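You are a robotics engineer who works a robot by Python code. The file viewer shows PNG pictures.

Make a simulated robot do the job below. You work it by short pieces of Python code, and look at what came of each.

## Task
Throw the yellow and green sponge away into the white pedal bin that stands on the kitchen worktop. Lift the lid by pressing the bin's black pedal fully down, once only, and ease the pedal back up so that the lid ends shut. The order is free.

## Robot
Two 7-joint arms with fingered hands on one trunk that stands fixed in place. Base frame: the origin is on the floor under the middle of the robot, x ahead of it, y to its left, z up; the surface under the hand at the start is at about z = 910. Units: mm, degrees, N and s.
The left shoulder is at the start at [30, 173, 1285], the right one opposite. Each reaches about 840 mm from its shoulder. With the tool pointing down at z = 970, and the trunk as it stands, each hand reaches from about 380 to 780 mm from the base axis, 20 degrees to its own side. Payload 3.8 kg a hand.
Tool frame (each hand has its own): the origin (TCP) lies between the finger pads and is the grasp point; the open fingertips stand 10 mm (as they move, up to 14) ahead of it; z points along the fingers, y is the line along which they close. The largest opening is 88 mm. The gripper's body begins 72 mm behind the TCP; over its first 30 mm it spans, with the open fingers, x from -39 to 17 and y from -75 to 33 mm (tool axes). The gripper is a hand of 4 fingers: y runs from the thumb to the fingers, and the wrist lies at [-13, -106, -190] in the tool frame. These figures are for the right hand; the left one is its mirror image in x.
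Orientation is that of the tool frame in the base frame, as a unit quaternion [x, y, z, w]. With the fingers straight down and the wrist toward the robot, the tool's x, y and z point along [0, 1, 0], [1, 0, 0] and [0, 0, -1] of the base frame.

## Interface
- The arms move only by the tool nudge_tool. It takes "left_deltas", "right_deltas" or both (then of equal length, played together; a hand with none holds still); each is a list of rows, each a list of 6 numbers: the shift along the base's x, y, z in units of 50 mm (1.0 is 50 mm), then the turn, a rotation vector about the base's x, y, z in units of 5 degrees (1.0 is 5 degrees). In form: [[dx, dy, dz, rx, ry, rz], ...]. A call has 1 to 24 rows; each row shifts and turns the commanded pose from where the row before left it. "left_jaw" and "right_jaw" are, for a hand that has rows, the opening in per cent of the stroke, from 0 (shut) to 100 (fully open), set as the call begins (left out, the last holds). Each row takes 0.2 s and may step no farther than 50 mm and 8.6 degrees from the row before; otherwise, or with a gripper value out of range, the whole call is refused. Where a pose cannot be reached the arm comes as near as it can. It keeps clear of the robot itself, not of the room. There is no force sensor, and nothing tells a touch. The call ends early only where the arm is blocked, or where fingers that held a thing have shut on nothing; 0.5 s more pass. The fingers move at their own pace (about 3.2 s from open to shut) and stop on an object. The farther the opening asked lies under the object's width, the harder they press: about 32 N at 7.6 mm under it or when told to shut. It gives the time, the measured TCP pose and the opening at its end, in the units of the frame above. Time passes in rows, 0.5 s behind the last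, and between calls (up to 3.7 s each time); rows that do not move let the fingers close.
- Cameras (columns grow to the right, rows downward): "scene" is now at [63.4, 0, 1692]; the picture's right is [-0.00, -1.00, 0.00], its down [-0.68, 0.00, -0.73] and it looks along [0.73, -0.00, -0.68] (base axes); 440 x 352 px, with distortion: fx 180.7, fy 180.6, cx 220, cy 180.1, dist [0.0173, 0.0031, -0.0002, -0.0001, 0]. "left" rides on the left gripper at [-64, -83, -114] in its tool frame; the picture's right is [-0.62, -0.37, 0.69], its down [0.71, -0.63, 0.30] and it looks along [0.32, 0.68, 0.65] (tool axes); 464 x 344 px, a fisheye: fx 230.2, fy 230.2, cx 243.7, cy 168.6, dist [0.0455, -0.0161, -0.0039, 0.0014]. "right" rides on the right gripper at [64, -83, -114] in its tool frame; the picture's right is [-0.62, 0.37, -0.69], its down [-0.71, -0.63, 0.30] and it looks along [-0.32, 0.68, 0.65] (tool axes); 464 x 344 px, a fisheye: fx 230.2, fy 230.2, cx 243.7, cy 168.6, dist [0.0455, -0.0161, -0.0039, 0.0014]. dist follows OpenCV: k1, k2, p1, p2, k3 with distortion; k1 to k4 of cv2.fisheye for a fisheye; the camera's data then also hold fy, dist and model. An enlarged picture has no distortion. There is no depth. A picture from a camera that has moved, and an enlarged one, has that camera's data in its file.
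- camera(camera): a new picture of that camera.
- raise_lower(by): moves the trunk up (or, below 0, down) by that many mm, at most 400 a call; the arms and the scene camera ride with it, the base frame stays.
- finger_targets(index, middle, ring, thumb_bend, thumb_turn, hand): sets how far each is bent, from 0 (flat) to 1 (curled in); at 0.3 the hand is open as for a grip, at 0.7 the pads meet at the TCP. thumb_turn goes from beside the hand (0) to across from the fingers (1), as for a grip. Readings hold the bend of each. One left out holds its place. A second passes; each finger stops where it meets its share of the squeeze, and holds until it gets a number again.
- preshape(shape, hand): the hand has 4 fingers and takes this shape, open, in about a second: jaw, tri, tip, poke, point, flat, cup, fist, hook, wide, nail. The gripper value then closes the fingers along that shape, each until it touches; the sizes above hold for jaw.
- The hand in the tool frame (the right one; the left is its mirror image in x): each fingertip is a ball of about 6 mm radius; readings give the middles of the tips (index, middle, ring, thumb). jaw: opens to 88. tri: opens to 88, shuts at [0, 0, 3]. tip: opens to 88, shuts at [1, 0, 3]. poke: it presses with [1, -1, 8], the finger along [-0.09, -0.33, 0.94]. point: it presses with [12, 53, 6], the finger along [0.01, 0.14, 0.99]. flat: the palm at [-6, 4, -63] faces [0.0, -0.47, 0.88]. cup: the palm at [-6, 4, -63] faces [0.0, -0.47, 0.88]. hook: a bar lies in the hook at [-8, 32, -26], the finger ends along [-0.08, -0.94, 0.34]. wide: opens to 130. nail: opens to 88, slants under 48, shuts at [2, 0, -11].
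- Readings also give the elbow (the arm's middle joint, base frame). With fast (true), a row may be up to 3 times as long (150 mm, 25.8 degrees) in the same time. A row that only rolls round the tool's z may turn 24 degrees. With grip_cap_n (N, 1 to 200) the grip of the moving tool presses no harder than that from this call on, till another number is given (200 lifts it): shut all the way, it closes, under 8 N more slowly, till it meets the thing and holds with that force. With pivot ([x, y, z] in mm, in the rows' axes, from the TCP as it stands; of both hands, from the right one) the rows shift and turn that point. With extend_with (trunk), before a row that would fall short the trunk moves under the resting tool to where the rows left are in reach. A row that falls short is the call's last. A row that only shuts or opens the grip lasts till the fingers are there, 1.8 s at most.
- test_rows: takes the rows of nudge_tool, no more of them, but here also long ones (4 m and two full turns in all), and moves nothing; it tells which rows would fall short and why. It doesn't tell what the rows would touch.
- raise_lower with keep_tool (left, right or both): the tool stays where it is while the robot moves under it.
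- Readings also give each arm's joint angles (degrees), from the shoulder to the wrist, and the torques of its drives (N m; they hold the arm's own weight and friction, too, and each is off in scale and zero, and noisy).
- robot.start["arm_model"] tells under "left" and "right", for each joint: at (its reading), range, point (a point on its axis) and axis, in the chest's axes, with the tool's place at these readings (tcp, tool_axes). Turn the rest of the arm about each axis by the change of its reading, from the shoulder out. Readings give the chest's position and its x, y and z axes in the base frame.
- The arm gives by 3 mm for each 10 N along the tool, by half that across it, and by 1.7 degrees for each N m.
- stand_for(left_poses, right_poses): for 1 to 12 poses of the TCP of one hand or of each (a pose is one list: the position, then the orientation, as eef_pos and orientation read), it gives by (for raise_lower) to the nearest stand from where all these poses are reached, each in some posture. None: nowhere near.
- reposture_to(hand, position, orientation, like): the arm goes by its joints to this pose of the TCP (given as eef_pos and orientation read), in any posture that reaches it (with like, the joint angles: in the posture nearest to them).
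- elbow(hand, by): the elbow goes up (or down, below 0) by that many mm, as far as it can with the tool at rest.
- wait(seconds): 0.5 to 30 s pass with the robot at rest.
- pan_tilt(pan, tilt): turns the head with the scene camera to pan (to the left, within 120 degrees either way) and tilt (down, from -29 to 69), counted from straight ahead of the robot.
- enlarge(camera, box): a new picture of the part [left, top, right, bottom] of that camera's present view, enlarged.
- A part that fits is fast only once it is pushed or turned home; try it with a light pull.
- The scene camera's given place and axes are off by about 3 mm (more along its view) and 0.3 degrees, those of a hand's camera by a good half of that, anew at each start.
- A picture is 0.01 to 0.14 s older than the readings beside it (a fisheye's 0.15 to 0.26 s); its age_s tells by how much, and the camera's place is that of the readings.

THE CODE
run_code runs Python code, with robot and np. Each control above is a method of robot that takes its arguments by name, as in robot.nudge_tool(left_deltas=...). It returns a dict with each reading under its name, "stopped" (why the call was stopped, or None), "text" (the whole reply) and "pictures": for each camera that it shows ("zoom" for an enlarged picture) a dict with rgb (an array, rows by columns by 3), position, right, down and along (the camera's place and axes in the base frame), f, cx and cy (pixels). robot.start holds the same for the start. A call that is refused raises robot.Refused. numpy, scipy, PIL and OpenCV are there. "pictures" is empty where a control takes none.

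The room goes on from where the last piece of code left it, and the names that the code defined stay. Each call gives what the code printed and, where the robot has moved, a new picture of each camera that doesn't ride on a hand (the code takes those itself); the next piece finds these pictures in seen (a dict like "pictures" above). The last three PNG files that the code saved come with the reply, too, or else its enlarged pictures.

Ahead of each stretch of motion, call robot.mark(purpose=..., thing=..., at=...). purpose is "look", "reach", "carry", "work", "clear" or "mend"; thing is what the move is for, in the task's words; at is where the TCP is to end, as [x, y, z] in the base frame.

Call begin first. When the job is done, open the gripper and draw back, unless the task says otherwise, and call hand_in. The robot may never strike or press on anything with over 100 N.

Request:
begin()

```text
The code runs in /workdir/runs/start0.
time_s: 0.0
left_eef_pos: [505.9, 321.9, 1566.0]
left_orientation: [0.708, 0.707, -0.001, 0.0]
left_opening: 87.6
left_shape: jaw
left_bend: [0.3, 0.3, 0.3, 0.3, 0.97]
left_fingertips: [[-4.9, 49.4, 1.7], [8.9, 50.6, 2.7], [23.2, 49.7, -0.4], [0.5, -49.8, 1.5]]
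left_joint angles: [-1.5, 24.6, 0.2, 25.0, -17.0, 91.9, -11.7]
left_joint torques: [-3.05, -8.04, 0.28, -3.23, 0.15, -0.59, 0.01]
left_elbow: [196.0, 263.3, 1548.0]
right_eef_pos: [483.9, -102.3, 1528.0]
right_orientation: [0.707, 0.707, 0.0, 0.0]
right_opening: 87.6
right_shape: jaw
right_bend: [0.3, 0.3, 0.3, 0.3, 0.97]
right_fingertips: [[4.6, 49.3, 1.7], [-8.7, 49.7, 3.1], [-23.0, 50.1, -0.2], [0.2, -49.9, 1.0]]
right_joint angles: [-29.5, 14.4, 1.2, 66.3, -34.4, 75.4, 25.5]
right_joint torques: [-3.07, -6.84, 0.99, -4.4, -0.21, -0.48, 0.08]
right_elbow: [128.0, -223.5, 1588.9]
trunk travel left (down, up): [-292.0, 298.0]
chest position: [0.7, -0.4, 1285.7]
chest axes: [[1.0, 0.0004, -0.0003], [-0.0004, 1.0, 0.0], [0.0003, 0.0, 1.0]]
head pan, tilt: [-0.1, 43.0]
at 0 s; pictures: scene
```

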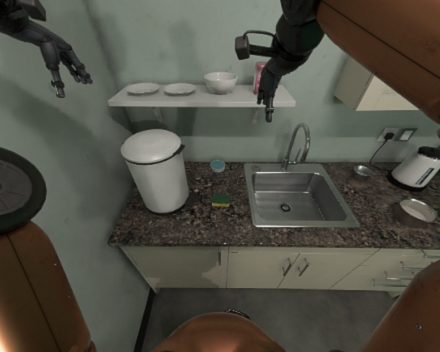

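```python
from PIL import Image
print(robot.start.keys())
print(robot.start['arm_model'])
p=robot.start['pictures']['scene']
print({k:v for k,v in p.items() if k!='rgb'})
z1=robot.enlarge(camera='scene',box=[100,115,250,235])
z2=robot.enlarge(camera='scene',box=[130,170,210,234])
z3=robot.enlarge(camera='scene',box=[190,170,250,218])
for z in (z1,z2,z3):
    print({k:(v if k!='rgb' else v.shape) for k,v in z['pictures']['zoom'].items()})
```

```text
dict_keys(['stopped', 'text', 'time_s', 'left_eef_pos', 'left_orientation', 'left_opening', 'left_shape', 'left_bend', 'left_fingertips', 'left_joint angles', 'left_joint torques', 'left_elbow', 'right_eef_pos', 'right_orientation', 'right_opening', 'right_shape', 'right_bend', 'right_fingertips', 'right_joint angles', 'right_joint torques', 'right_elbow', 'trunk travel left (down, up)', 'chest position', 'chest axes', 'head pan, tilt', 'pictures', 'arm_model'])
{'left': {'at': [-1.48, 24.65, 0.18, 24.95, -17.0, 91.93, -11.67], 'range': [[-129.0, 129.0], [-84.0, 118.0], [-147.0, 147.0], [2.0, 147.0], [-164.0, 164.0], [-115.0, 115.0], [-172.0, 172.0]], 'point': [[29.7, 119.2, -148.3], [29.7, 173.4, 0.3], [70.0, 202.5, 83.2], [196.3, 264.6, 263.2], [245.7, 293.8, 347.0], [399.8, 334.8, 471.7], [441.9, 334.8, 415.9]], 'axis': [[-0.0002, 0.3429, 0.9394], [0.026, 0.9391, -0.3427], [-0.4167, -0.3015, -0.8576], [0.0289, 0.9385, -0.344], [-0.7611, -0.2024, -0.6162], [-0.1618, 0.9793, -0.1218], [-0.6022, -0.0002, 0.7984]], 'slides': [False, False, False, False, False, False, False], 'tcp': [505.8, 322.2, 282.0], 'tool_axes': [[-0.0003, 1.0, 0.0], [1.0, 0.0003, 0.0004], [0.0004, 0.0, -1.0]]}, 'right': {'at': [-29.48, 14.43, 1.21, 66.27, -34.36, 75.39, 25.48], 'range': [[-129.0, 129.0], [-84.0, 118.0], [-147.0, 147.0], [2.0, 147.0], [-164.0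, 164.0], [-115.0, 115.0], [-172.0, 172.0]], 'point': [[29.7, -119.3, -148.3], [29.7, -173.5, 0.3], [50.6, -194.5, 92.3], [129.1, -223.9, 304.9], [205.1, -199.1, 367.6], [377.0, -114.9, 433.3], [419.1, -114.8, 377.4]], 'axis': [[0.0002, 0.3429, -0.9394], [-0.4923, 0.8177, 0.2984], [0.2167, -0.2169, 0.9519], [-0.51, 0.8062, 0.2998], [0.8493, 0.4165, 0.3245], [-0.3438, 0.9026, -0.2589], [0.602, 0.0003, -0.7985]], 'slides': [False, False, False, False, False, False, False], 'tcp': [482.9, -102.2, 243.5], 'tool_axes': [[-0.0004, 1.0, 0.0001], [1.0, 0.0004, 0.0003], [0.0003, 0.0001, -1.0]]}}
{'position': array([  63.4,    0. , 1692. ]), 'right': array([-8.e-04, -1.e+00,  0.e+00]), 'down': array([-6.821e-01,  5.000e-04, -7.312e-01]), 'along': array([ 7.312e-01, -6.000e-04, -6.821e-01]), 'f': 180.7, 'cx': 220.0, 'cy': 180.1, 'fy': 180.6, 'dist': array([ 0.0173,  0.0031, -0.0002, -0.0001,  0.    ]), 'model': 'radial', 'age_s': 0.088}
{'position': array([  63.4,    0. , 1692. ]), 'right': array([-8.e-04, -1.e+00,  0.e+00]), 'down': array([-6.821e-01,  5.000e-04, -7.312e-01]), 'along': array([ 7.312e-01, -6.000e-04, -6.821e-01]), 'f': 529.4, 'cx': 350.3, 'cy': 190.0, 'age_s': 0.088, 'rgb': (351, 440, 3)}
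{'position': array([  63.4,    0. , 1692. ]), 'right': array([-8.e-04, -1.e+00,  0.e+00]), 'down': array([-6.821e-01,  5.000e-04, -7.312e-01]), 'along': array([ 7.312e-01, -6.000e-04, -6.821e-01]), 'f': 991.4, 'cx': 493.0, 'cy': 55.2, 'age_s': 0.088, 'rgb': (351, 440, 3)}
{'position': array([  63.4,    0. , 1692. ]), 'right': array([-8.e-04, -1.e+00,  0.e+00]), 'down': array([-6.821e-01,  5.000e-04, -7.312e-01]), 'along': array([ 7.312e-01, -6.000e-04, -6.821e-01]), 'f': 1321.2, 'cx': 219.9, 'cy': 73.6, 'age_s': 0.088, 'rgb': (351, 440, 3)}
at 0 s; pictures: 002_zoom.png, 003_zoom.png, 004_zoom.png
```

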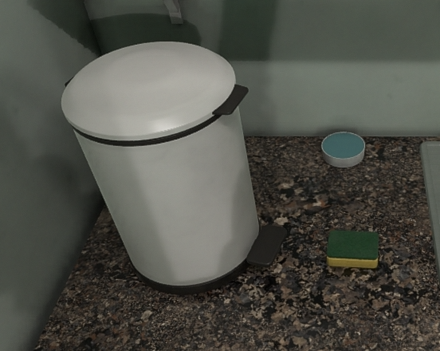

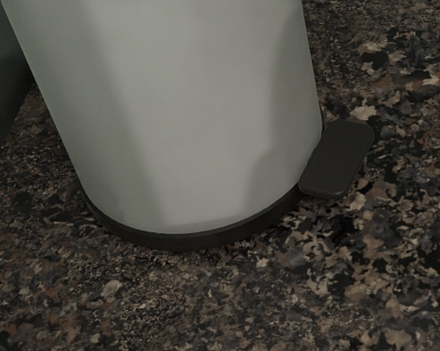

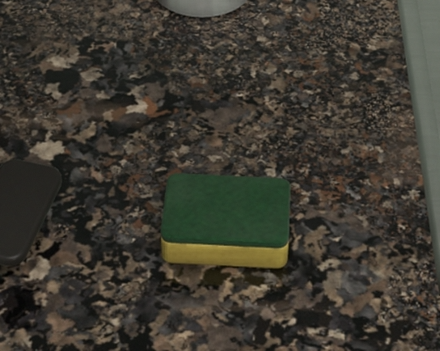

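```python
import cv2
from scipy.spatial.transform import Rotation as R
np.set_printoptions(precision=1,suppress=True,linewidth=160)
def ray(p,u,v):
    f=p['f'];fy=p.get('fy',f)
    K=np.array([[f,0,p['cx']],[0,fy,p['cy']],[0,0,1.]])
    pt=np.array([[[u,v]]],float)
    if p.get('dist') is None: x,y=(u-p['cx'])/f,(v-p['cy'])/fy
    elif p['model']=='radial': x,y=cv2.undistortPoints(pt,K,np.array(p['dist']))[0,0]
    else: x,y=cv2.fisheye.undistortPoints(pt,K,np.array(p['dist']))[0,0]
    d=x*np.array(p['right'])+y*np.array(p['down'])+np.array(p['along'])
    return np.array(p['position'],float),d/np.linalg.norm(d)
def onz(p,u,v,z):
    o,d=ray(p,u,v);return o+d*(z-o[2])/d[2]
def proj(p,P):
    P=np.atleast_2d(P).astype(float)-np.array(p['position'])
    c=np.stack([P@np.array(p['right']),P@np.array(p['down']),P@np.array(p['along'])],1)
    f=p['f'];fy=p.get('fy',f)
    K=np.array([[f,0,p['cx']],[0,fy,p['cy']],[0,0,1.]])
    if p.get('dist') is None: return np.stack([f*c[:,0]/c[:,2]+p['cx'],fy*c[:,1]/c[:,2]+p['cy']],1)
    if p['model']=='radial': return cv2.projectPoints(c,np.zeros(3),np.zeros(3),K,np.array(p['dist']))[0][:,0]
    return cv2.fisheye.projectPoints(c[None],np.zeros(3),np.zeros(3),K,np.array(p['dist']))[0][0]
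def tri(*obs):
    A=np.zeros((3,3));b=np.zeros(3);rs=[]
    for p,u,v in obs:
        o,d=ray(p,u,v);M=np.eye(3)-np.outer(d,d);A+=M;b+=M@o;rs.append((o,M))
    X=np.linalg.solve(A,b);return X,[round(float(np.linalg.norm(M@(X-o))),1) for o,M in rs]
def save(p,name,s=2,gain=1.0):
    a=np.clip(p['rgb'].astype(float)*gain,0,255).astype(np.uint8)
    im=Image.fromarray(a);im.resize((im.width*s,im.height*s),Image.LANCZOS).save(name)
Z1,Z2,Z3=[z['pictures']['zoom'] for z in (z1,z2,z3)]
L0=robot.camera(camera='left')['pictures']['left'];R0=robot.camera(camera='right')['pictures']['right']
S0=robot.start['pictures']['scene']
save(L0,'l.png');save(R0,'r.png');save(S0,'s.png')
print('sponge bottom',onz(Z3,165,262,910),onz(Z3,286,267,910))
print('sponge top',[onz(Z3,u,v,938) for u,v in [(161,241),(288,247),(291,178),(169,173)]])
```

```text
sponge bottom [693.8  40.8 910. ] [689.  -50.1 910. ]
sponge top [array([690.9,  42.9, 938. ]), array([685.2, -50.5, 938. ]), array([753.6, -55.4, 938. ]), array([758.9,  38.8, 938. ])]
at 0 s; pictures: l.png, r.png, s.png
```

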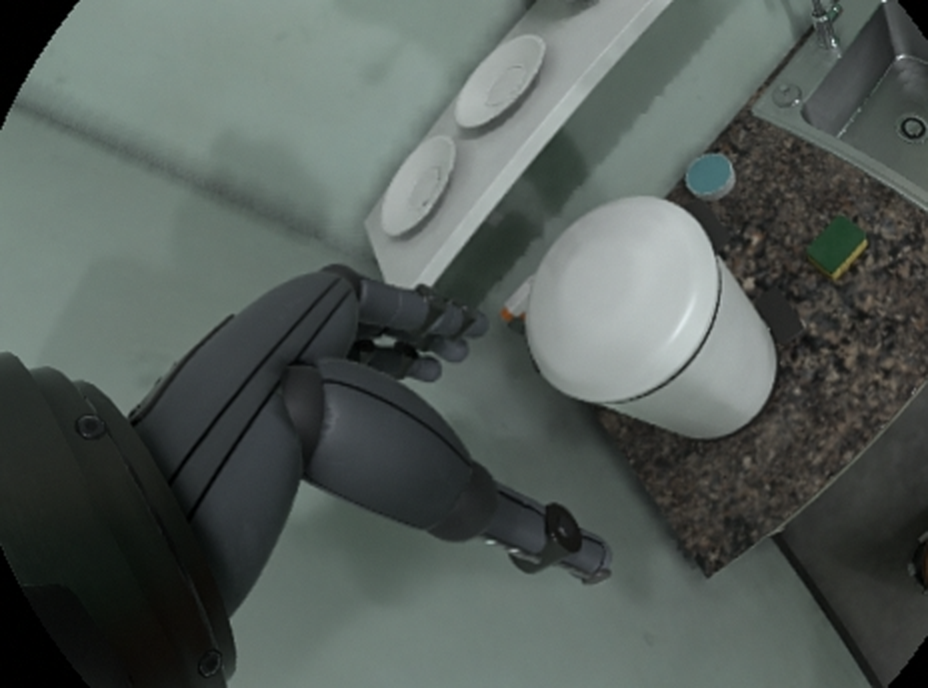

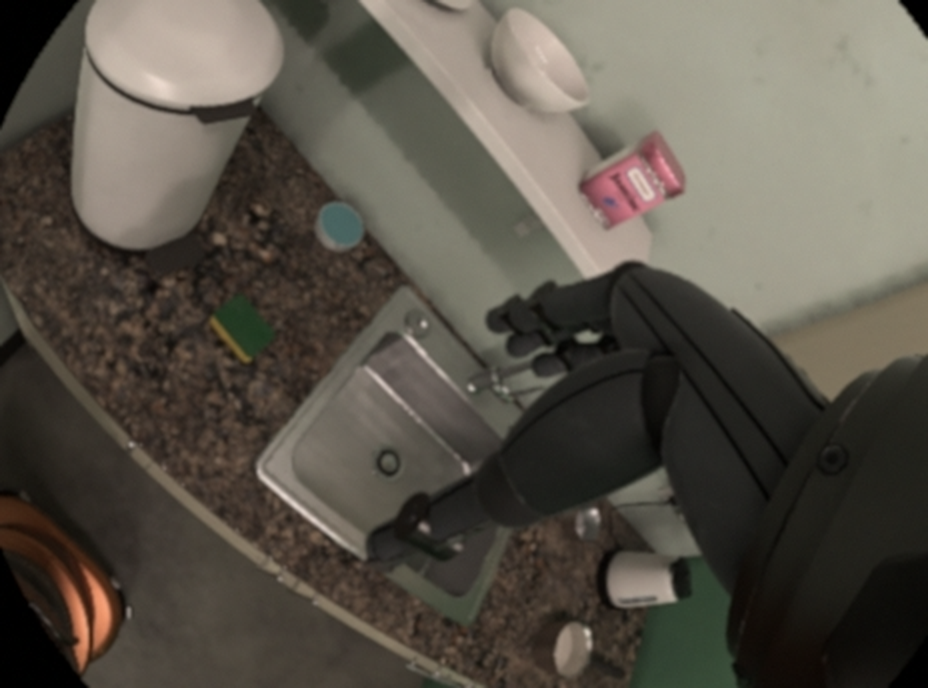

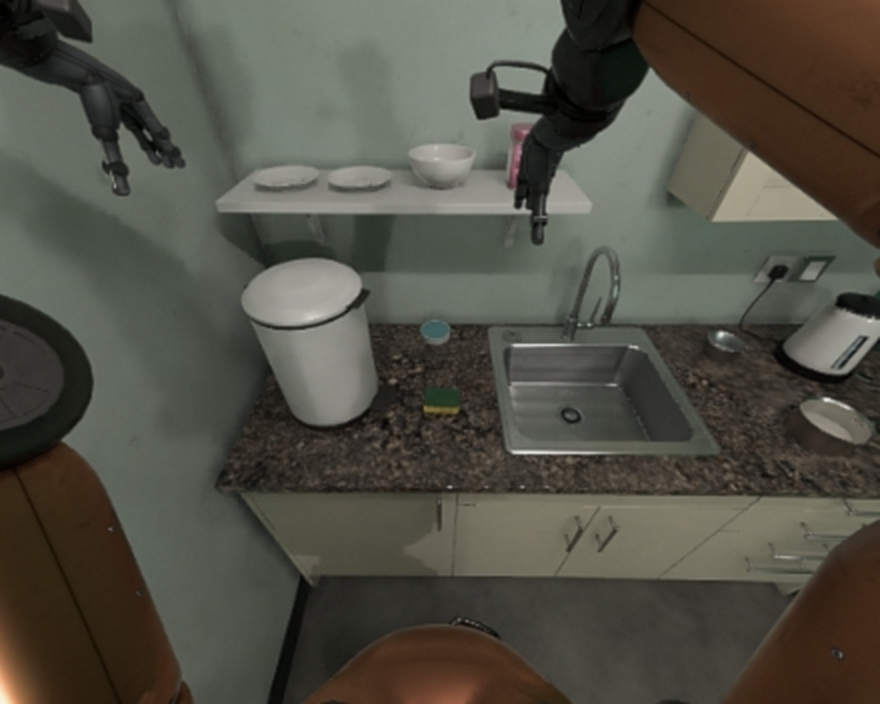

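```python
ZL=robot.enlarge(camera='left',box=[345,90,455,190])['pictures']['zoom']
ZR=robot.enlarge(camera='right',box=[50,95,150,190])['pictures']['zoom']
ZS=robot.enlarge(camera='scene',box=[170,175,240,231])['pictures']['zoom']
for p in (ZL,ZR,ZS): print({k:(v if k!='rgb' else v.shape) for k,v in p.items()})
save(ZL,'l.png',2,1.6);save(ZR,'r.png',2,1.6);save(ZS,'s.png',2,1.6)
```

```text
{'position': array([ 423.4,  259.1, 1680.7]), 'right': array([-0.4, -0.6, -0.7]), 'down': array([-0.6,  0.7, -0.3]), 'along': array([ 0.7,  0.3, -0.7]), 'f': 542.7, 'cx': -254.0, 'cy': 330.8, 'age_s': 0.216, 'rgb': (464, 464, 3)}
{'position': array([ 398.8,  -38.2, 1641.6]), 'right': array([ 0.4, -0.6,  0.7]), 'down': array([-0.6, -0.7, -0.3]), 'along': array([ 0.7, -0.3, -0.7]), 'f': 663.7, 'cx': 748.4, 'cy': 334.3, 'age_s': 0.209, 'rgb': (464, 464, 3)}
{'position': array([  63.4,    0. , 1692. ]), 'right': array([-0., -1.,  0.]), 'down': array([-0.7,  0. , -0.7]), 'along': array([ 0.7, -0. , -0.7]), 'f': 1132.8, 'cx': 313.6, 'cy': 31.7, 'age_s': 0.088, 'rgb': (351, 440, 3)}
at 0 s; pictures: l.png, r.png, s.png
```

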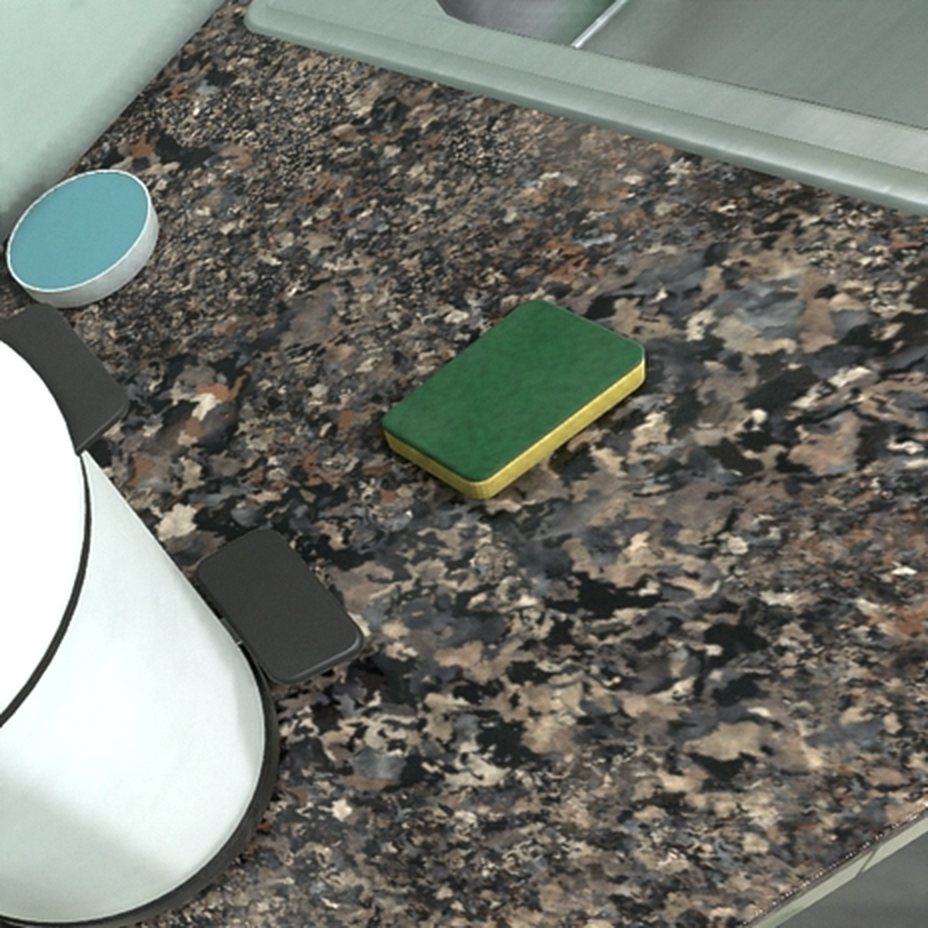

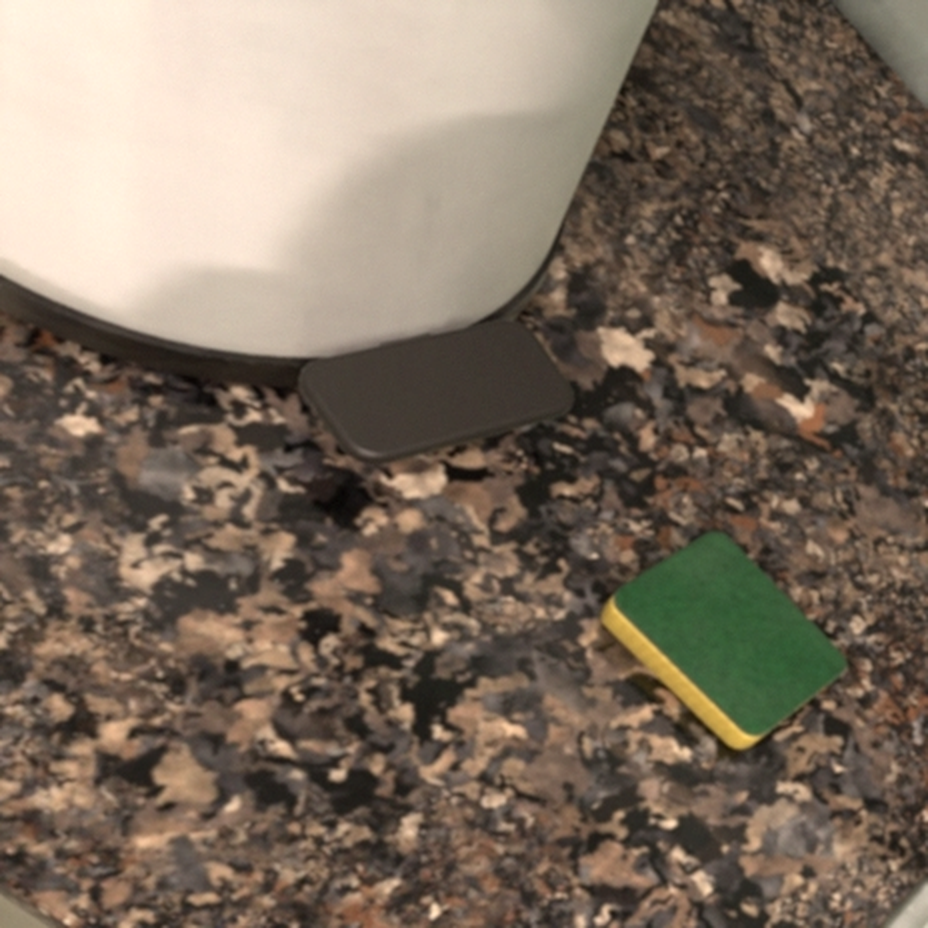

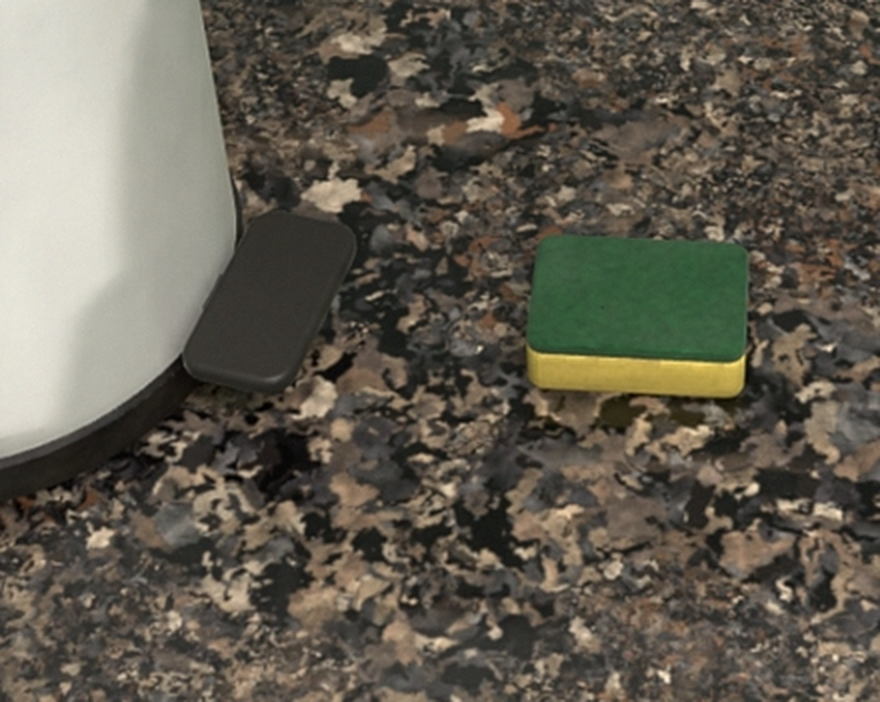

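```python
def t3(l,r,s,P=None):
    P=P or (ZL,ZR,ZS)
    return tri(*[(p,(a[0]+.5)/2-.5,(a[1]+.5)/2-.5) for p,a in zip(P,(l,r,s)) if a is not None])
for n,a in dict(w1=((176,521),(625,348),(333,194)),w2=((205,404),(797,406),(486,121)),
 snl=((483,484),(609,597),(525,346)),snr=((649,350),(752,740),(747,360)),sfr=((536,295),(852,664),(750,245)),sfl=((378,421),(716,527),(540,233)),
 pni=((277,684),(294,365),(178,368)),pno=((367,635),(355,458),(283,386)),pfo=((269,521),(578,401),(362,224)),pfi=((190,566),(516,316),(262,207))).items():
    print(n,t3(*a))
BL=robot.enlarge(camera='left',box=[240,85,410,230])['pictures']['zoom']
BR=robot.enlarge(camera='right',box=[25,0,165,145])['pictures']['zoom']
BS=robot.enlarge(camera='scene',box=[100,120,225,220])['pictures']['zoom']
save(BL,'l.png',2,1.3);save(BR,'r.png',2,1.3);save(BS,'s.png',2,1.3)
```

```text
w1 (array([818.8, 142.3, 903.5]), [1.0, 2.5, 1.6])
w2 (array([867. ,  70.9, 905.2]), [1.0, 2.5, 1.6])
snl (array([696.8,  43.8, 936.1]), [2.0, 3.0, 1.2])
snr (array([694.5, -50.7, 930.3]), [1.4, 2.9, 2.3])
sfr (array([757.3, -54.6, 934.6]), [1.5, 3.3, 1.9])
sfl (array([761.7,  40.2, 937.3]), [0.8, 2.2, 1.5])
pni (array([680.7, 191. , 942.1]), [1.3, 2.6, 1.9])
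pno (array([665.7, 144.3, 949.9]), [2.6, 3.0, 2.8])
pfo (array([753.9, 119.9, 951.4]), [0.8, 2.5, 2.2])
pfi (array([765.7, 165.9, 950.1]), [0.1, 2.2, 2.1])
at 0 s; pictures: l.png, r.png, s.png
```

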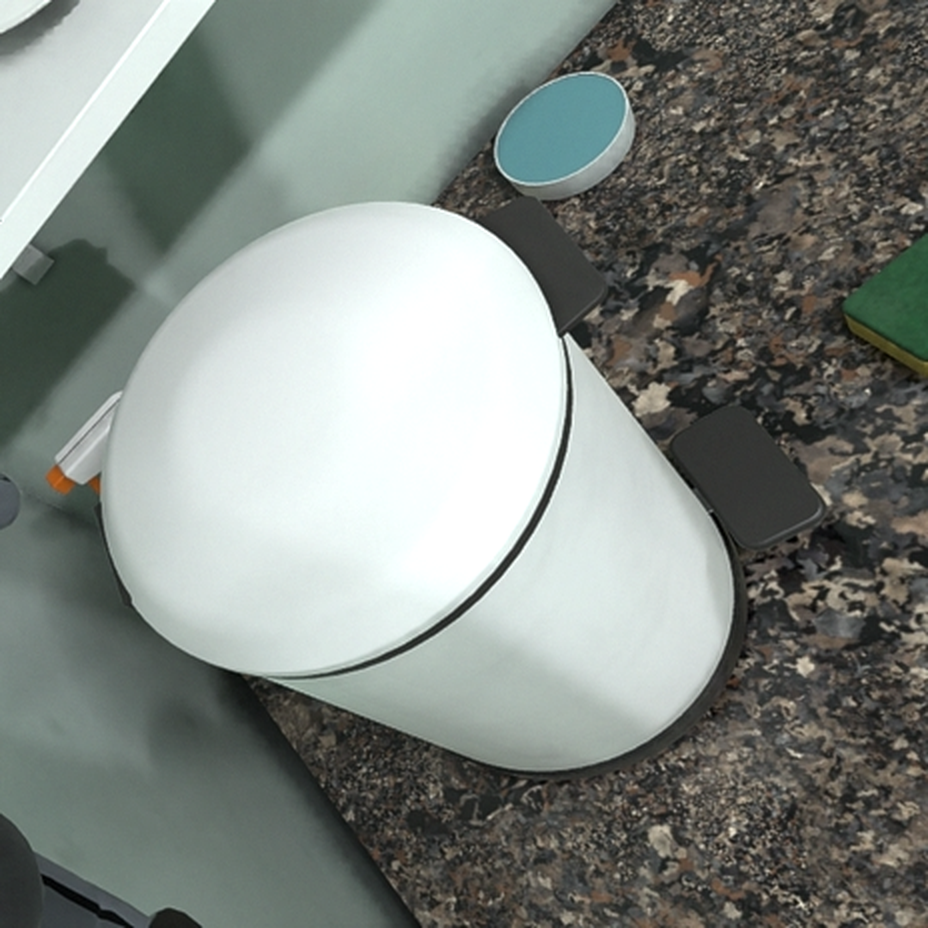

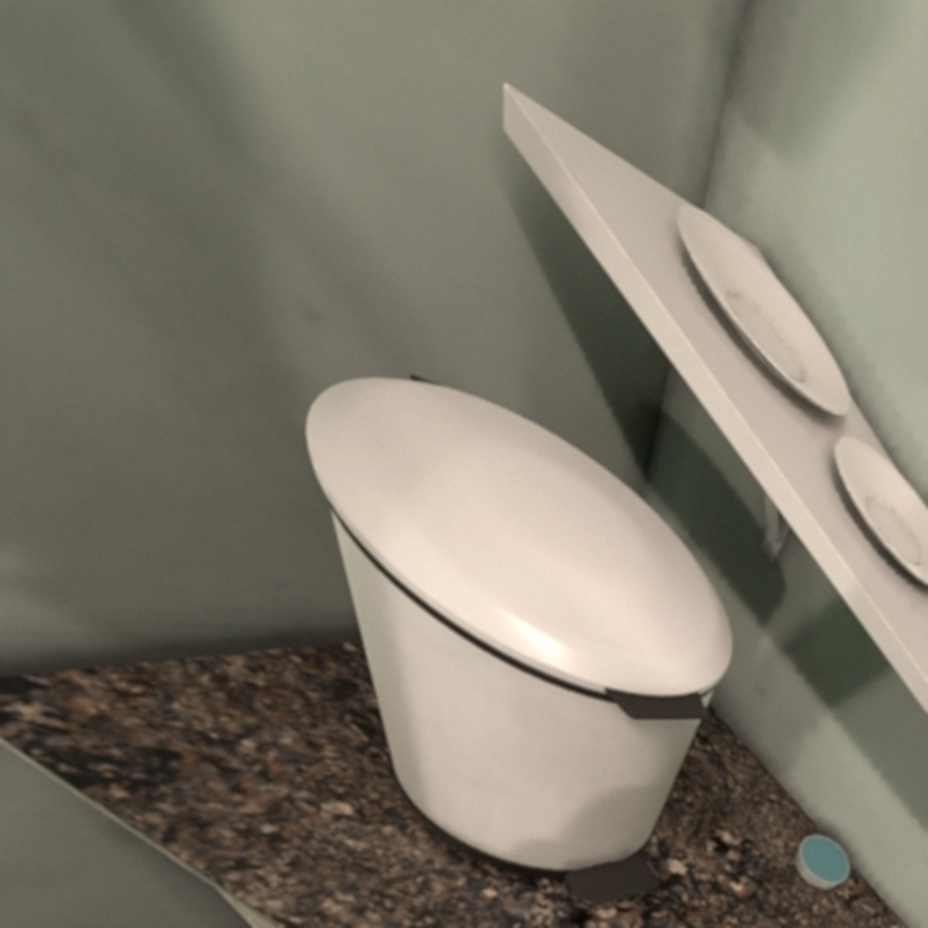

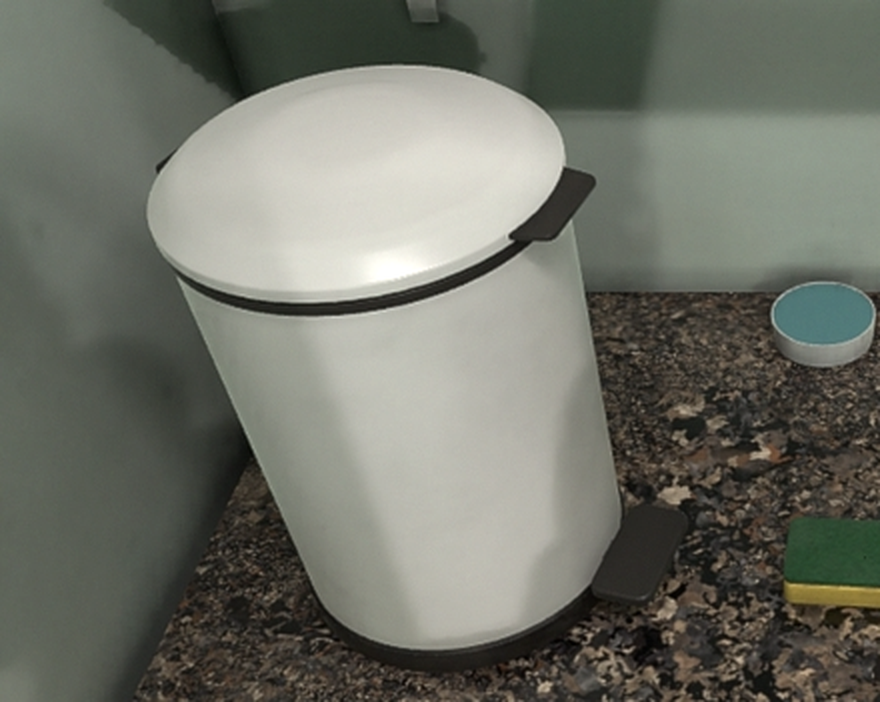

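```python
from scipy.optimize import least_squares
P=(BL,BR,BS)
print('tab near outer',t3((611,287),(632,720),(551,241),P))
print('tab far outer',t3((532,191),(708,717),(599,176),P))
print('tab near inner',t3((559,335),(606,691),(510,236),P))
print('hinge',t3((125,602),(411,377),(157,165),P))
def fitc(obs,x0):
    def res(x):
        return [np.linalg.norm(onz(p,u/2-.25,v/2-.25,x[2])[:2]-x[:2])-x[3] for p,pts in obs for u,v in pts]
    s=least_squares(res,x0);return s.x,np.abs(s.fun).max()
print('rim',fitc([(BL,[(568,380),(562,450),(530,530),(480,592),(420,637),(350,667),(290,677)]),(BR,[(335,510),(370,560),(430,607),(500,650),(570,685)]),(BS,[(185,280),(240,302),(310,309),(400,298),(470,273),(505,254)])],[750,300,1220,120]))
print('base top',fitc([(BL,[(732,570),(730,640),(700,695),(650,738),(590,765),(530,771)]),(BR,[(410,797),(450,836),(500,861),(550,869)]),(BS,[(330,612),(380,642),(440,650),(510,640),(570,605)])],[750,300,930,120]))
print('shelf corner top',tri((BR,504/2,83/2),(S0,216/2,203/2),(L0,410/2,292/2)))
print('shelf corner top',tri((BR,504/2,83/2),(S0,216/2,203/2)))
print('shelf corner bot',tri((BR,504/2,128/2),(S0,219/2,212/2)))
print('wall',onz(S0,220,162,907),'front edge',onz(S0,220,245,907),onz(S0,110,243,907), 'sink',onz(S0,253,226,907),onz(S0,244,164,907))
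print('tin',onz(S0,217.5,168,907))
```

```text
tab near outer (array([ 686.1,  169.7, 1258.9]), [1.2, 0.6, 1.6])
tab far outer (array([ 749.4,  152. , 1262.7]), [0.3, 1.0, 1.2])
tab near inner (array([ 687.4,  195.3, 1259.9]), [0.3, 0.1, 0.2])
hinge (array([ 753.8,  428.9, 1266.6]), [1.3, 0.7, 1.5])
rim (array([ 756.5,  302.7, 1250.4,  126. ]), np.float64(4.788128121798664))
base top (array([754.1, 300.3, 930.1, 122.2]), np.float64(3.037018220627715))
shelf corner top (array([ 831. ,  448.5, 1421.2]), [1.6, 8.9, 7.5])
shelf corner top (array([ 854.2,  472.4, 1409.7]), [1.1, 1.1])
shelf corner bot (array([ 857.8,  476.2, 1389.2]), [0.6, 0.6])
wall [1094.3   -0.8  907. ] front edge [467.9  -0.4 907. ] [480.2 506.3 907. ] sink [ 568.2 -165.4  907. ] [1071.  -169.7  907. ]
tin [1026.7   16.4  907. ]
at 0 s; pictures: none, as the robot has not moved
```

```python
Rb=R.from_matrix(np.array([[0,1,0],[1,0,0],[0,0,-1.]]).T)
def ori(yaw,tilt,roll=0): return R.from_euler('z',yaw,degrees=True)*R.from_euler('y',-tilt,degrees=True)*R.from_euler('x',roll,degrees=True)*Rb
def pose(p,r): return [float(a) for a in p]+[float(a) for a in r.as_quat()]
for lt,rt,ry in [(0,25,35),(10,25,35),(10,30,35),(10,30,45),(10,35,40)]:
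    r=robot.stand_for(left_poses=[pose((727,-5,922),ori(-3,lt)),pose((730,280,1270),ori(5,20)),pose((730,280,1340),ori(5,25))],right_poses=[pose((714,146,925),ori(ry,rt)),pose((714,146,990),ori(ry,rt))])
    print(lt,rt,ry,r['text'])
SH=robot.enlarge(camera='scene',box=[95,70,195,150])['pictures']['zoom']
SL=robot.enlarge(camera='left',box=[170,0,350,170])['pictures']['zoom']
SR=robot.enlarge(camera='right',box=[170,0,350,170])['pictures']['zoom']
save(SL,'l.png');save(SR,'r.png');save(SH,'s.png')
```

```text
0 25 35 by: None
10 25 35 by: None
10 30 35 by: None
10 30 45 by: None
10 35 40 by: None
at 0 s; pictures: scene, l.png, r.png, s.png
```

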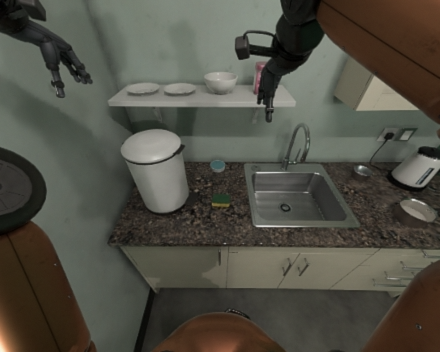

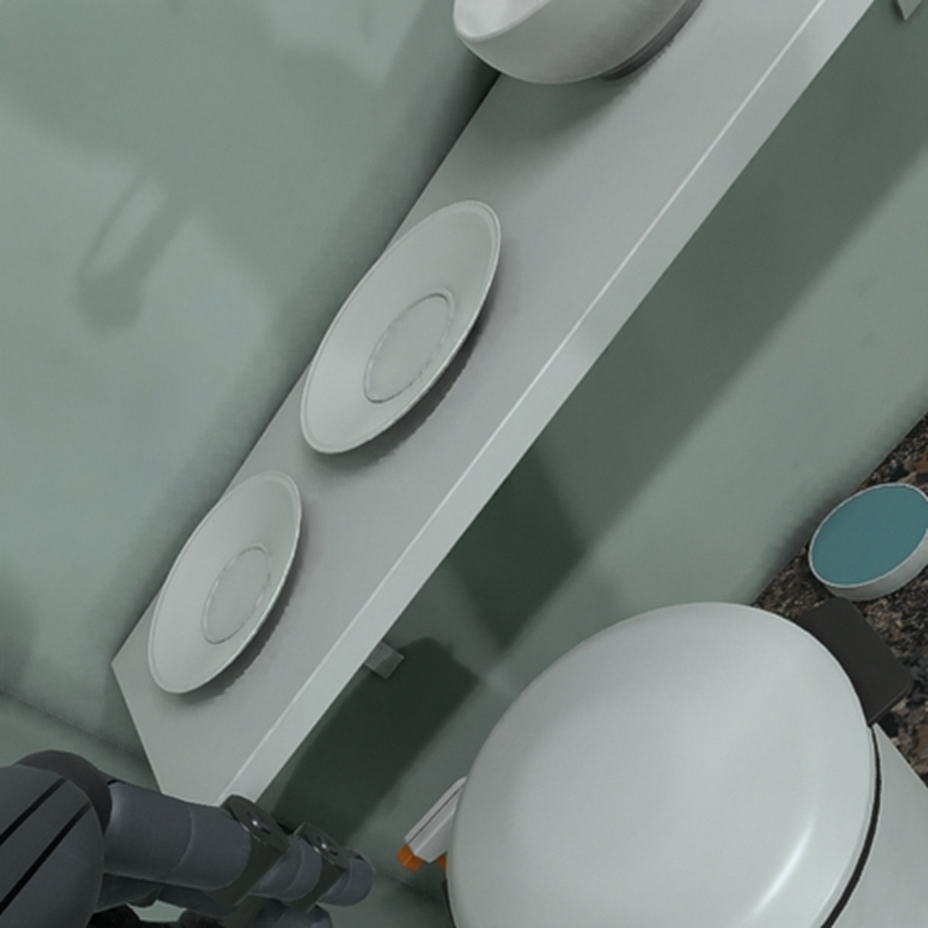

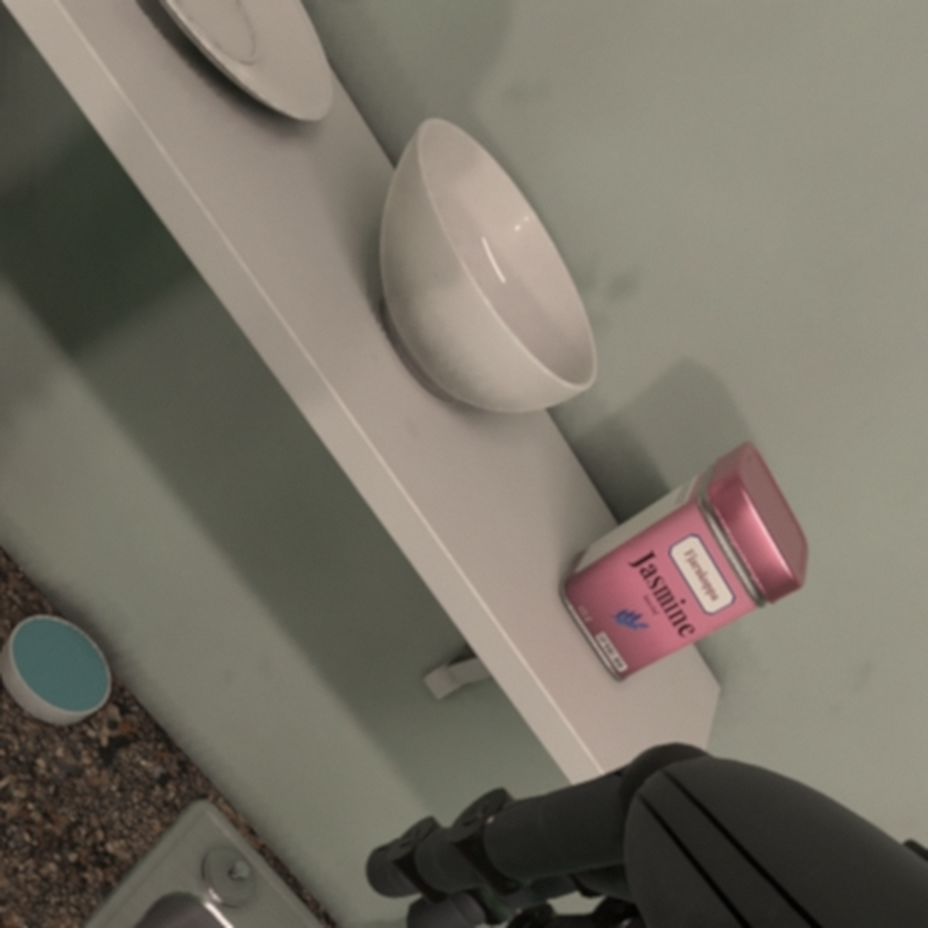

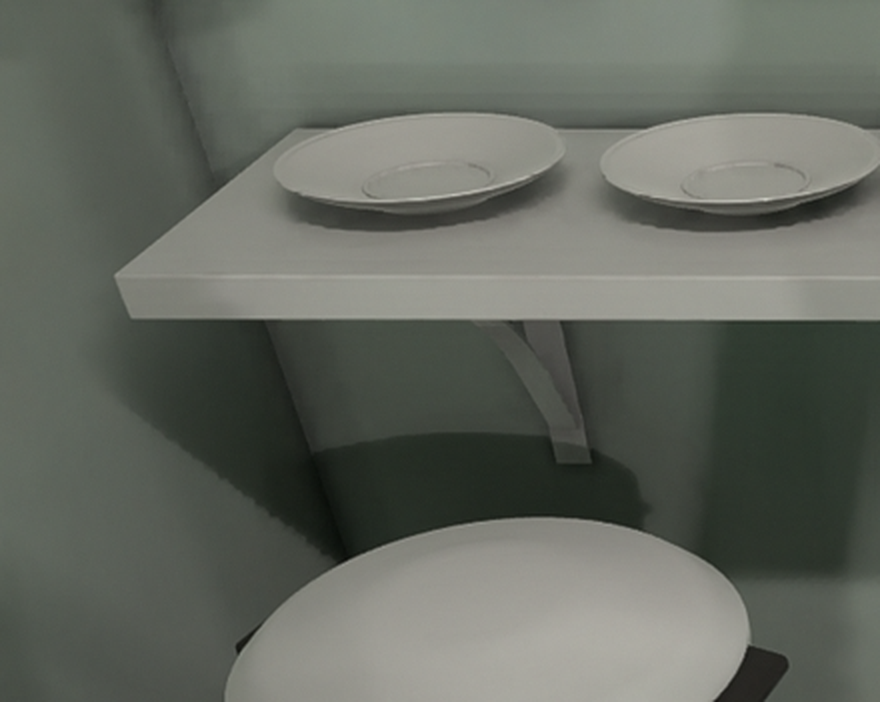

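```python
print('corner top',t3((504,83),(115,274),None,(BR,SH,None)))
print('corner bot',t3((504,128),(132,318),None,(BR,SH,None)))
print('back corner',t3((111,662),(298,128),None,(SL,SH,None)))
print('bracket',t3((404,657),(591,463),(783,547),(SL,SH,BR)))
def fitline(obs,x0):
    def res(x): return [onz(p,u/2-.25,v/2-.25,x[1])[0]-x[0] for p,pts in obs for u,v in pts]
    s=least_squares(res,x0);return s.x,s.fun
print('top edge',fitline([(SH,[(115,274),(880,277)]),(SL,[(228,790),(835,3)]),(SR,[(33,0),(603,773)])],[850,1400]))
print('bot edge',fitline([(SH,[(132,318),(880,321)]),(SL,[(260,797),(876,0)]),(SR,[(0,7),(572,782)])],[850,1400]))
for t in (0,10,20,30):
    print('sponge',t,robot.stand_for(left_poses=[pose((727,-5,922),ori(-3,t))])['text'],robot.stand_for(right_poses=[pose((727,-5,922),ori(-3,t))])['text'])
for t in (20,30,40,50):
    print('drop',t,robot.stand_for(left_poses=[pose((720,260,1320),ori(5,t))])['text'])
for t in (20,30,40,50):
    print('pedal',t,robot.stand_for(right_poses=[pose((714,146,925),ori(30,t))])['text'],robot.stand_for(left_poses=[pose((714,146,925),ori(10,t))])['text'])
```

```text
corner top (array([ 854.5,  473.1, 1410.7]), [0.0, 0.0])
corner bot (array([ 856.4,  474.9, 1389.7]), [0.8, 0.8])
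back corner (array([1125.7,  488.4, 1399.8]), [1.7, 1.7])
bracket (array([1097.9,  347.6, 1208. ]), [8.2, 9.8, 17.3])
top edge (array([ 845.9, 1412.8]), array([  2.5,  -1.7,   5.3,  -1.2, -11. ,   6. ]))
bot edge (array([ 862.3, 1385.9]), array([ 2. , -2.2, -0.6,  0.5, -3.8,  4.2]))
sponge 0 by: None by: None
sponge 10 by: -200.0 by: -200.0
sponge 20 by: -200.0 by: -200.0
sponge 30 by: -200.0 by: -200.0
drop 20 by: 100.0
drop 30 by: 100.0
drop 40 by: 100.0
drop 50 by: 0.0
pedal 20 by: None by: -200.0
pedal 30 by: -200.0 by: -200.0
pedal 40 by: -200.0 by: -200.0
pedal 50 by: -200.0 by: -200.0
at 0 s; pictures: scene
```

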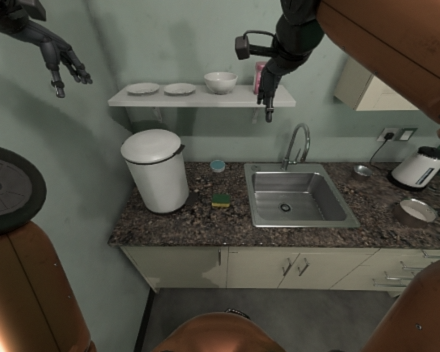

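```python
AM=robot.start['arm_model']
def fk(side,q,full=False):
    m=AM[side];Rm=np.eye(3);t=np.zeros(3);pts=[]
    for i in range(7):
        a=np.array(m['axis'][i]);a=a/np.linalg.norm(a);p=np.array(m['point'][i])
        pts.append(Rm@p+t)
        Ri=R.from_rotvec(a*np.radians(q[i]-m['at'][i])).as_matrix()
        t=t+Rm@(p-Ri@p);Rm=Rm@Ri
    P=Rm@np.array(m['tcp'])+t;O=Rm@np.array(m['tool_axes']).T
    return (P,O,np.array(pts)) if full else (P,O)
def ik(side,P,Ro,q0,dz):
    m=AM[side];lo,hi=np.array(m['range']).T;c=np.array([0.7,-0.4,1285.7+dz]);q0=np.clip(np.array(q0,float),lo+1e-3,hi-1e-3)
    def res(q):
        p,o=fk(side,q)
        return np.r_[p+c-P,300*(R.from_matrix(o)*Ro.inv()).as_rotvec(),0.03*(q-q0)]
    s=least_squares(res,q0,bounds=(lo,hi));pts=fk(side,s.x,True)[2]+c
    return s.x,round(float(np.linalg.norm(s.fun[:6])),1),pts[3],pts[5],round(float(np.linalg.norm(pts[5]-pts[1])))
for e in (2,10,20,30,40,60):
    q=list(AM['left']['at']);q[3]=e;pts=fk('left',q,True)[2];print(e,np.linalg.norm(pts[5]-pts[1]))
for dz in (-100,-150,-200):
    print('dz',dz)
    for t in (5,10,15): print(' sponge',t,*ik('left',np.array((727,-5,922)),ori(-3,t),AM['left']['at'],dz))
    for t in (30,40,50,60): print(' drop',t,*ik('left',np.array((725,260,1320)),ori(5,t),AM['left']['at'],dz))
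    for y,t in ((30,25),(30,30),(30,35),(40,35)): print(' pedal',y,t,*ik('right',np.array((714,146,925)),ori(y,t),AM['right']['at'],dz))
```

```text
2 621.1048432784247
10 623.7911044484241
20 622.8818254430624
30 617.2395003054143
40 606.9072780909047
60 572.5246033862725
dz -100
 sponge 5 [-20.   83.8 -23.2  43.  -17.6  19.5  28.9] 0.1 [ 339.6   82.  1221.5] [ 605.8   14.  1101.8] 603
 sponge 10 [-25.5  83.8 -34.   51.1  -3.9   8.9  25. ] 0.1 [ 331.    60.6 1232.9] [ 590.7   14.8 1090.5] 590
 sponge 15 [-29.1  84.5 -39.5  57.1  10.8  -0.1  15.9] 0.1 [ 323.9   44.6 1236.5] [ 576.5   15.6 1077.9] 579
 drop 30 [ -8.3  34.2 -14.   61.2 -20.8  17.6   9.2] 0.1 [ 239.   237.3 1425.9] [ 538.1  256.3 1431.4] 570
 drop 40 [-15.3  32.2 -25.6  72.9  -4.3  -1.8  -2.5] 0.1 [ 226.3  225.3 1439.1] [ 521.6  254.9 1397.3] 541
 drop 50 [ -7.5  30.2 -14.1  80.9   2.5 -19.1 -15.3] 0.1 [ 221.6  247.1 1437.3] [ 511.3  254.  1360.9] 518
 drop 60 [  0.7  31.   -4.   85.7  -2.6 -35.  -15.7] 0.1 [ 226.6  266.1 1426.9] [ 507.5  253.7 1323.2] 503
 pedal 30 25 [-21.1  87.4 -10.7  47.5 -27.6  -9.7  15.7] 0.0 [ 334.7  -63.2 1205.1] [ 567.8   47.  1052.3] 596
 pedal 30 30 [-21.2  87.3 -11.7  51.2 -19.6 -18.3   8.3] 0.0 [ 334.8  -63.6 1205.5] [ 558.8   41.7 1036.5] 590
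 pedal 30 35 [-19.6  87.7  -9.5  53.4 -16.6 -25.8   2.6] 0.0 [ 337.1  -69.4 1200.7] [ 551.    37.2 1019.8] 586
 pedal 40 35 [ -8.4  89.1   8.9  47.6 -54.1 -19.7  14.3] 0.0 [ 349.1 -114.2 1176.1] [ 572.3   10.6 1019.8] 596
dz -150
 sponge 5 [-21.3  77.5 -21.   46.3 -19.7  22.6  28.4] 0.1 [ 334.9   86.9 1207.1] [ 605.8   14.  1101.8] 598
 sponge 10 [-26.9  77.2 -31.8  54.4  -8.3  12.   26.1] 0.1 [ 325.1   66.3 1219.4] [ 590.7   14.8 1090.5] 584
 sponge 15 [-31.2  78.1 -38.7  60.5   5.6   2.8  18.3] 0.1 [ 316.6   48.1 1223.5] [ 576.5   15.6 1077.9] 571
 drop 30 [ -6.   35.4  -7.3  49.3 -22.7  28.5   7.4] 0.0 [ 245.3  239.1 1369.8] [ 538.   256.3 1431.4] 593
 drop 40 [-14.5  31.3 -22.6  64.5 -14.7   7.6   6.3] 0.1 [ 223.2  227.9 1390.9] [ 521.6  254.9 1397.3] 562
 drop 50 [-13.9  29.3 -21.5  74.4   2.4 -10.7 -12. ] 0.1 [ 214.4  233.8 1396.1] [ 511.3  254.  1360.9] 537
 drop 60 [ -3.4  28.5  -7.1  80.7  -0.1 -27.3 -16.7] 0.1 [ 215.1  258.2 1388.6] [ 507.5  253.7 1323.2] 519
 pedal 30 25 [-23.   80.4 -10.5  52.8 -29.6  -7.7  17.8] 0.0 [ 330.8  -67.2 1195.9] [ 567.8   47.  1052.3] 587
 pedal 30 30 [-23.8  80.3 -12.9  56.8 -20.5 -16.6  10.6] 0.0 [ 329.7  -65.1 1197.5] [ 558.8   41.7 1036.5] 579
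 pedal 30 35 [-22.6  80.5 -11.4  59.5 -16.1 -24.4   4.6] 0.0 [ 331.9  -69.4 1194.3] [ 551.    37.2 1019.8] 574
 pedal 40 35 [ -9.5  81.5   9.5  54.4 -50.5 -17.8  11.9] 0.0 [ 349.1 -122.9 1168.7] [ 572.3   10.6 1019.8] 584
dz -200
 sponge 5 [-21.7  72.3 -17.7  46.8 -22.6  27.4  28. ] 0.1 [ 329.2   94.5 1184.5] [ 605.8   14.  1101.8] 597
 sponge 10 [-27.3  71.3 -28.3  55.3 -14.4  16.5  28. ] 0.1 [ 318.4   76.5 1199.6] [ 590.7   14.8 1090.5] 582
 sponge 15 [-32.5  72.2 -37.4  61.8  -1.    6.9  21.9] 0.1 [ 308.2   55.5 1205.2] [ 576.5   15.6 1077.9] 568
 drop 30 [ -5.3  42.5  -2.8  26.7 -21.1  43.9   1.6] 0.0 [ 273.3  226.9 1294. ] [ 538.   256.3 1431.4] 620
 drop 40 [ -9.6  32.  -12.2  52.6 -22.6  18.7   9.1] 0.1 [ 229.2  235.8 1334.4] [ 521.6  254.9 1397.3] 587
 drop 50 [-17.9  29.7 -26.5  65.6  -4.5  -1.4  -2.7] 0.1 [ 213.4  223.8 1348.9] [ 511.3  254.  1360.9] 560
 drop 60 [ -8.7  27.4 -12.4  73.7   2.4 -18.8 -16.9] 0.1 [ 208.8  247.2 1346.5] [ 507.5  253.7 1323.2] 539
 pedal 30 25 [-23.8  74.3  -8.2  55.4 -33.9  -3.8  20.5] 0.0 [ 325.2  -75.4 1178.8] [ 567.8   47.  1052.3] 582
 pedal 30 30 [-25.7  74.2 -13.   59.9 -23.2 -13.3  13.7] 0.0 [ 321.8  -69.2 1182.6] [ 558.8   41.7 1036.5] 573
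 pedal 30 35 [-25.2  74.3 -12.8  63.1 -17.1 -21.5   7.2] 0.0 [ 322.9  -71.1 1181.3] [ 551.    37.2 1019.8] 566
 pedal 40 35 [-10.3  75.1  11.   58.3 -50.3 -14.5  12.5] 0.0 [ 344.6 -130.7 1154. ] [ 572.3   10.6 1019.8] 576
at 0 s; pictures: none, as the robot has not moved
```

```python
from scipy.spatial.transform import Slerp
from scipy.special import comb
BC=np.array([755.5,301.5])
def cur(r,s): return np.array(r[s+'_eef_pos']),R.from_quat(r[s+'_orientation'])
def prof(n,a=0.25,b=0.3):
    t=(np.arange(n)+.5)/n
    v=np.minimum(1,np.minimum(t/a if a else 1,(1-t)/b if b else 1));v=np.sin(v*np.pi/2)
    return np.r_[0,np.cumsum(v)/v.sum()].clip(0,1)
def path(ctrl,r0,r1,n,a=0.25,b=0.3,rot=(0,1)):
    ctrl=np.array(ctrl,float);k=len(ctrl)-1;t=np.linspace(0,1,400)
    B=sum(comb(k,i)*(t**i*(1-t)**(k-i))[:,None]*ctrl[i] for i in range(k+1))
    L=np.r_[0,np.cumsum(np.linalg.norm(np.diff(B,axis=0),axis=1))];s=prof(n,a,b)
    Pp=np.stack([np.interp(s*L[-1],L,B[:,j]) for j in range(3)],1)
    sr=((s-rot[0])/(rot[1]-rot[0])).clip(0,1)
    return Pp,Slerp([0,1],R.concatenate([r0,r1]))(sr)
def rows(Pp,Rs):
    return [[float(v) for v in np.r_[(Pp[i+1]-Pp[i])/50,np.degrees((Rs[i+1]*Rs[i].inv()).as_rotvec())/5]] for i in range(len(Pp)-1)]
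def hand(side,shape='jaw'):
    ymax={'jaw':62,'poke':35}[shape]
    S=[(x,y,z,0) for x in (-39,20) for y in (-57,ymax) for z in ((9,-50) if shape=='jaw' else (-20,-50))]+[(x,y,-100,0) for x in (-39,20) for y in (-75,33)]+[(64,-83,-114,35),(-13,-106,-190,55),(-13,-64,-134,50)]
    S=np.array(S,float)
    if side=='left': S[:,0]*=-1
    return S
def clear(side,Pp,Rs,shape='jaw'):
    S=hand(side,shape);out=[]
    for p,r in zip(Pp,Rs):
        W=r.apply(S[:,:3])+p
        dr=np.linalg.norm(W[:,:2]-BC,axis=1)-128;dzz=W[:,2]-1295
        d=np.where((dr>0)&(dzz>0),np.hypot(dr,dzz),np.maximum(dr,dzz))-S[:,3]
        out.append(round(float(d.min())))
    return out
def show(r,*sides):
    print('stopped',r['stopped'],'t',r['time_s'],'chest',r['chest position'])
    for s in sides:
        for k in ('eef_pos','orientation','opening','bend','fingertips','joint angles','joint torques','elbow'): print(' ',s,k,r[s+'_'+k])
robot.mark(purpose='reach',thing='yellow and green sponge',at=[720,-10,1000])
r=robot.raise_lower(by=-150);show(r,'left','right')
p0,r0=cur(r,'left')
Pp,Rs=path([p0,(520,130,1300),(700,-10,1160),(720,-10,1000)],r0,ori(-3,9),20)
rw=rows(Pp,Rs);print(clear('left',Pp,Rs),np.linalg.norm(np.array(rw)[:,:3],axis=1)*50)
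print(robot.test_rows(left_deltas=rw)['text'])
```

```text
stopped None t 2.4 chest [0.3, 0.5, 1135.4]
  left eef_pos [505.1, 322.0, 1417.3]
  left orientation [0.707, 0.707, -0.001, 0.0]
  left opening 87.6
  left bend [0.3, 0.3, 0.3, 0.3, 0.97]
  left fingertips [[-4.9, 49.4, 1.7], [8.9, 50.6, 2.7], [23.2, 49.7, -0.4], [0.5, -49.8, 1.5]]
  left joint angles [-1.4, 24.6, 0.7, 25.1, -17.5, 91.9, -11.5]
  left joint torques [-2.87, -7.96, 0.38, -3.04, 0.23, -0.74, 0.08]
  left elbow [195.0, 265.0, 1397.6]
  right eef_pos [482.8, -101.0, 1376.9]
  right orientation [0.706, 0.708, 0.0, 0.0]
  right opening 87.6
  right bend [0.3, 0.3, 0.3, 0.3, 0.97]
  right fingertips [[4.6, 49.3, 1.7], [-8.7, 49.7, 3.1], [-23.0, 50.1, -0.2], [0.2, -49.9, 1.0]]
  right joint angles [-29.5, 14.5, 1.3, 66.1, -34.4, 75.4, 25.5]
  right joint torques [-2.61, -7.05, 0.85, -4.19, -0.25, -0.54, 0.14]
  right elbow [129.3, -225.9, 1440.1]
[128, 126, 118, 104, 85, 65, 49, 42, 46, 53, 63, 76, 89, 103, 117, 129, 138, 139, 140, 139, 139] [ 5.9 17.  26.5 33.4 37.  37.5 37.5 37.5 37.5 37.5 37.5 37.5 37.5 37.5 37.2 34.6 29.7 22.8 14.3  4.9]
every row is in reach
left fingertips at the last pose, as now bent (base frame): [[769.0, -17.0, 1005.0], [771.0, -3.0, 1004.0], [772.0, 11.0, 1007.0], [672.0, -7.0, 991.0]]
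at 2 s; pictures: scene
```

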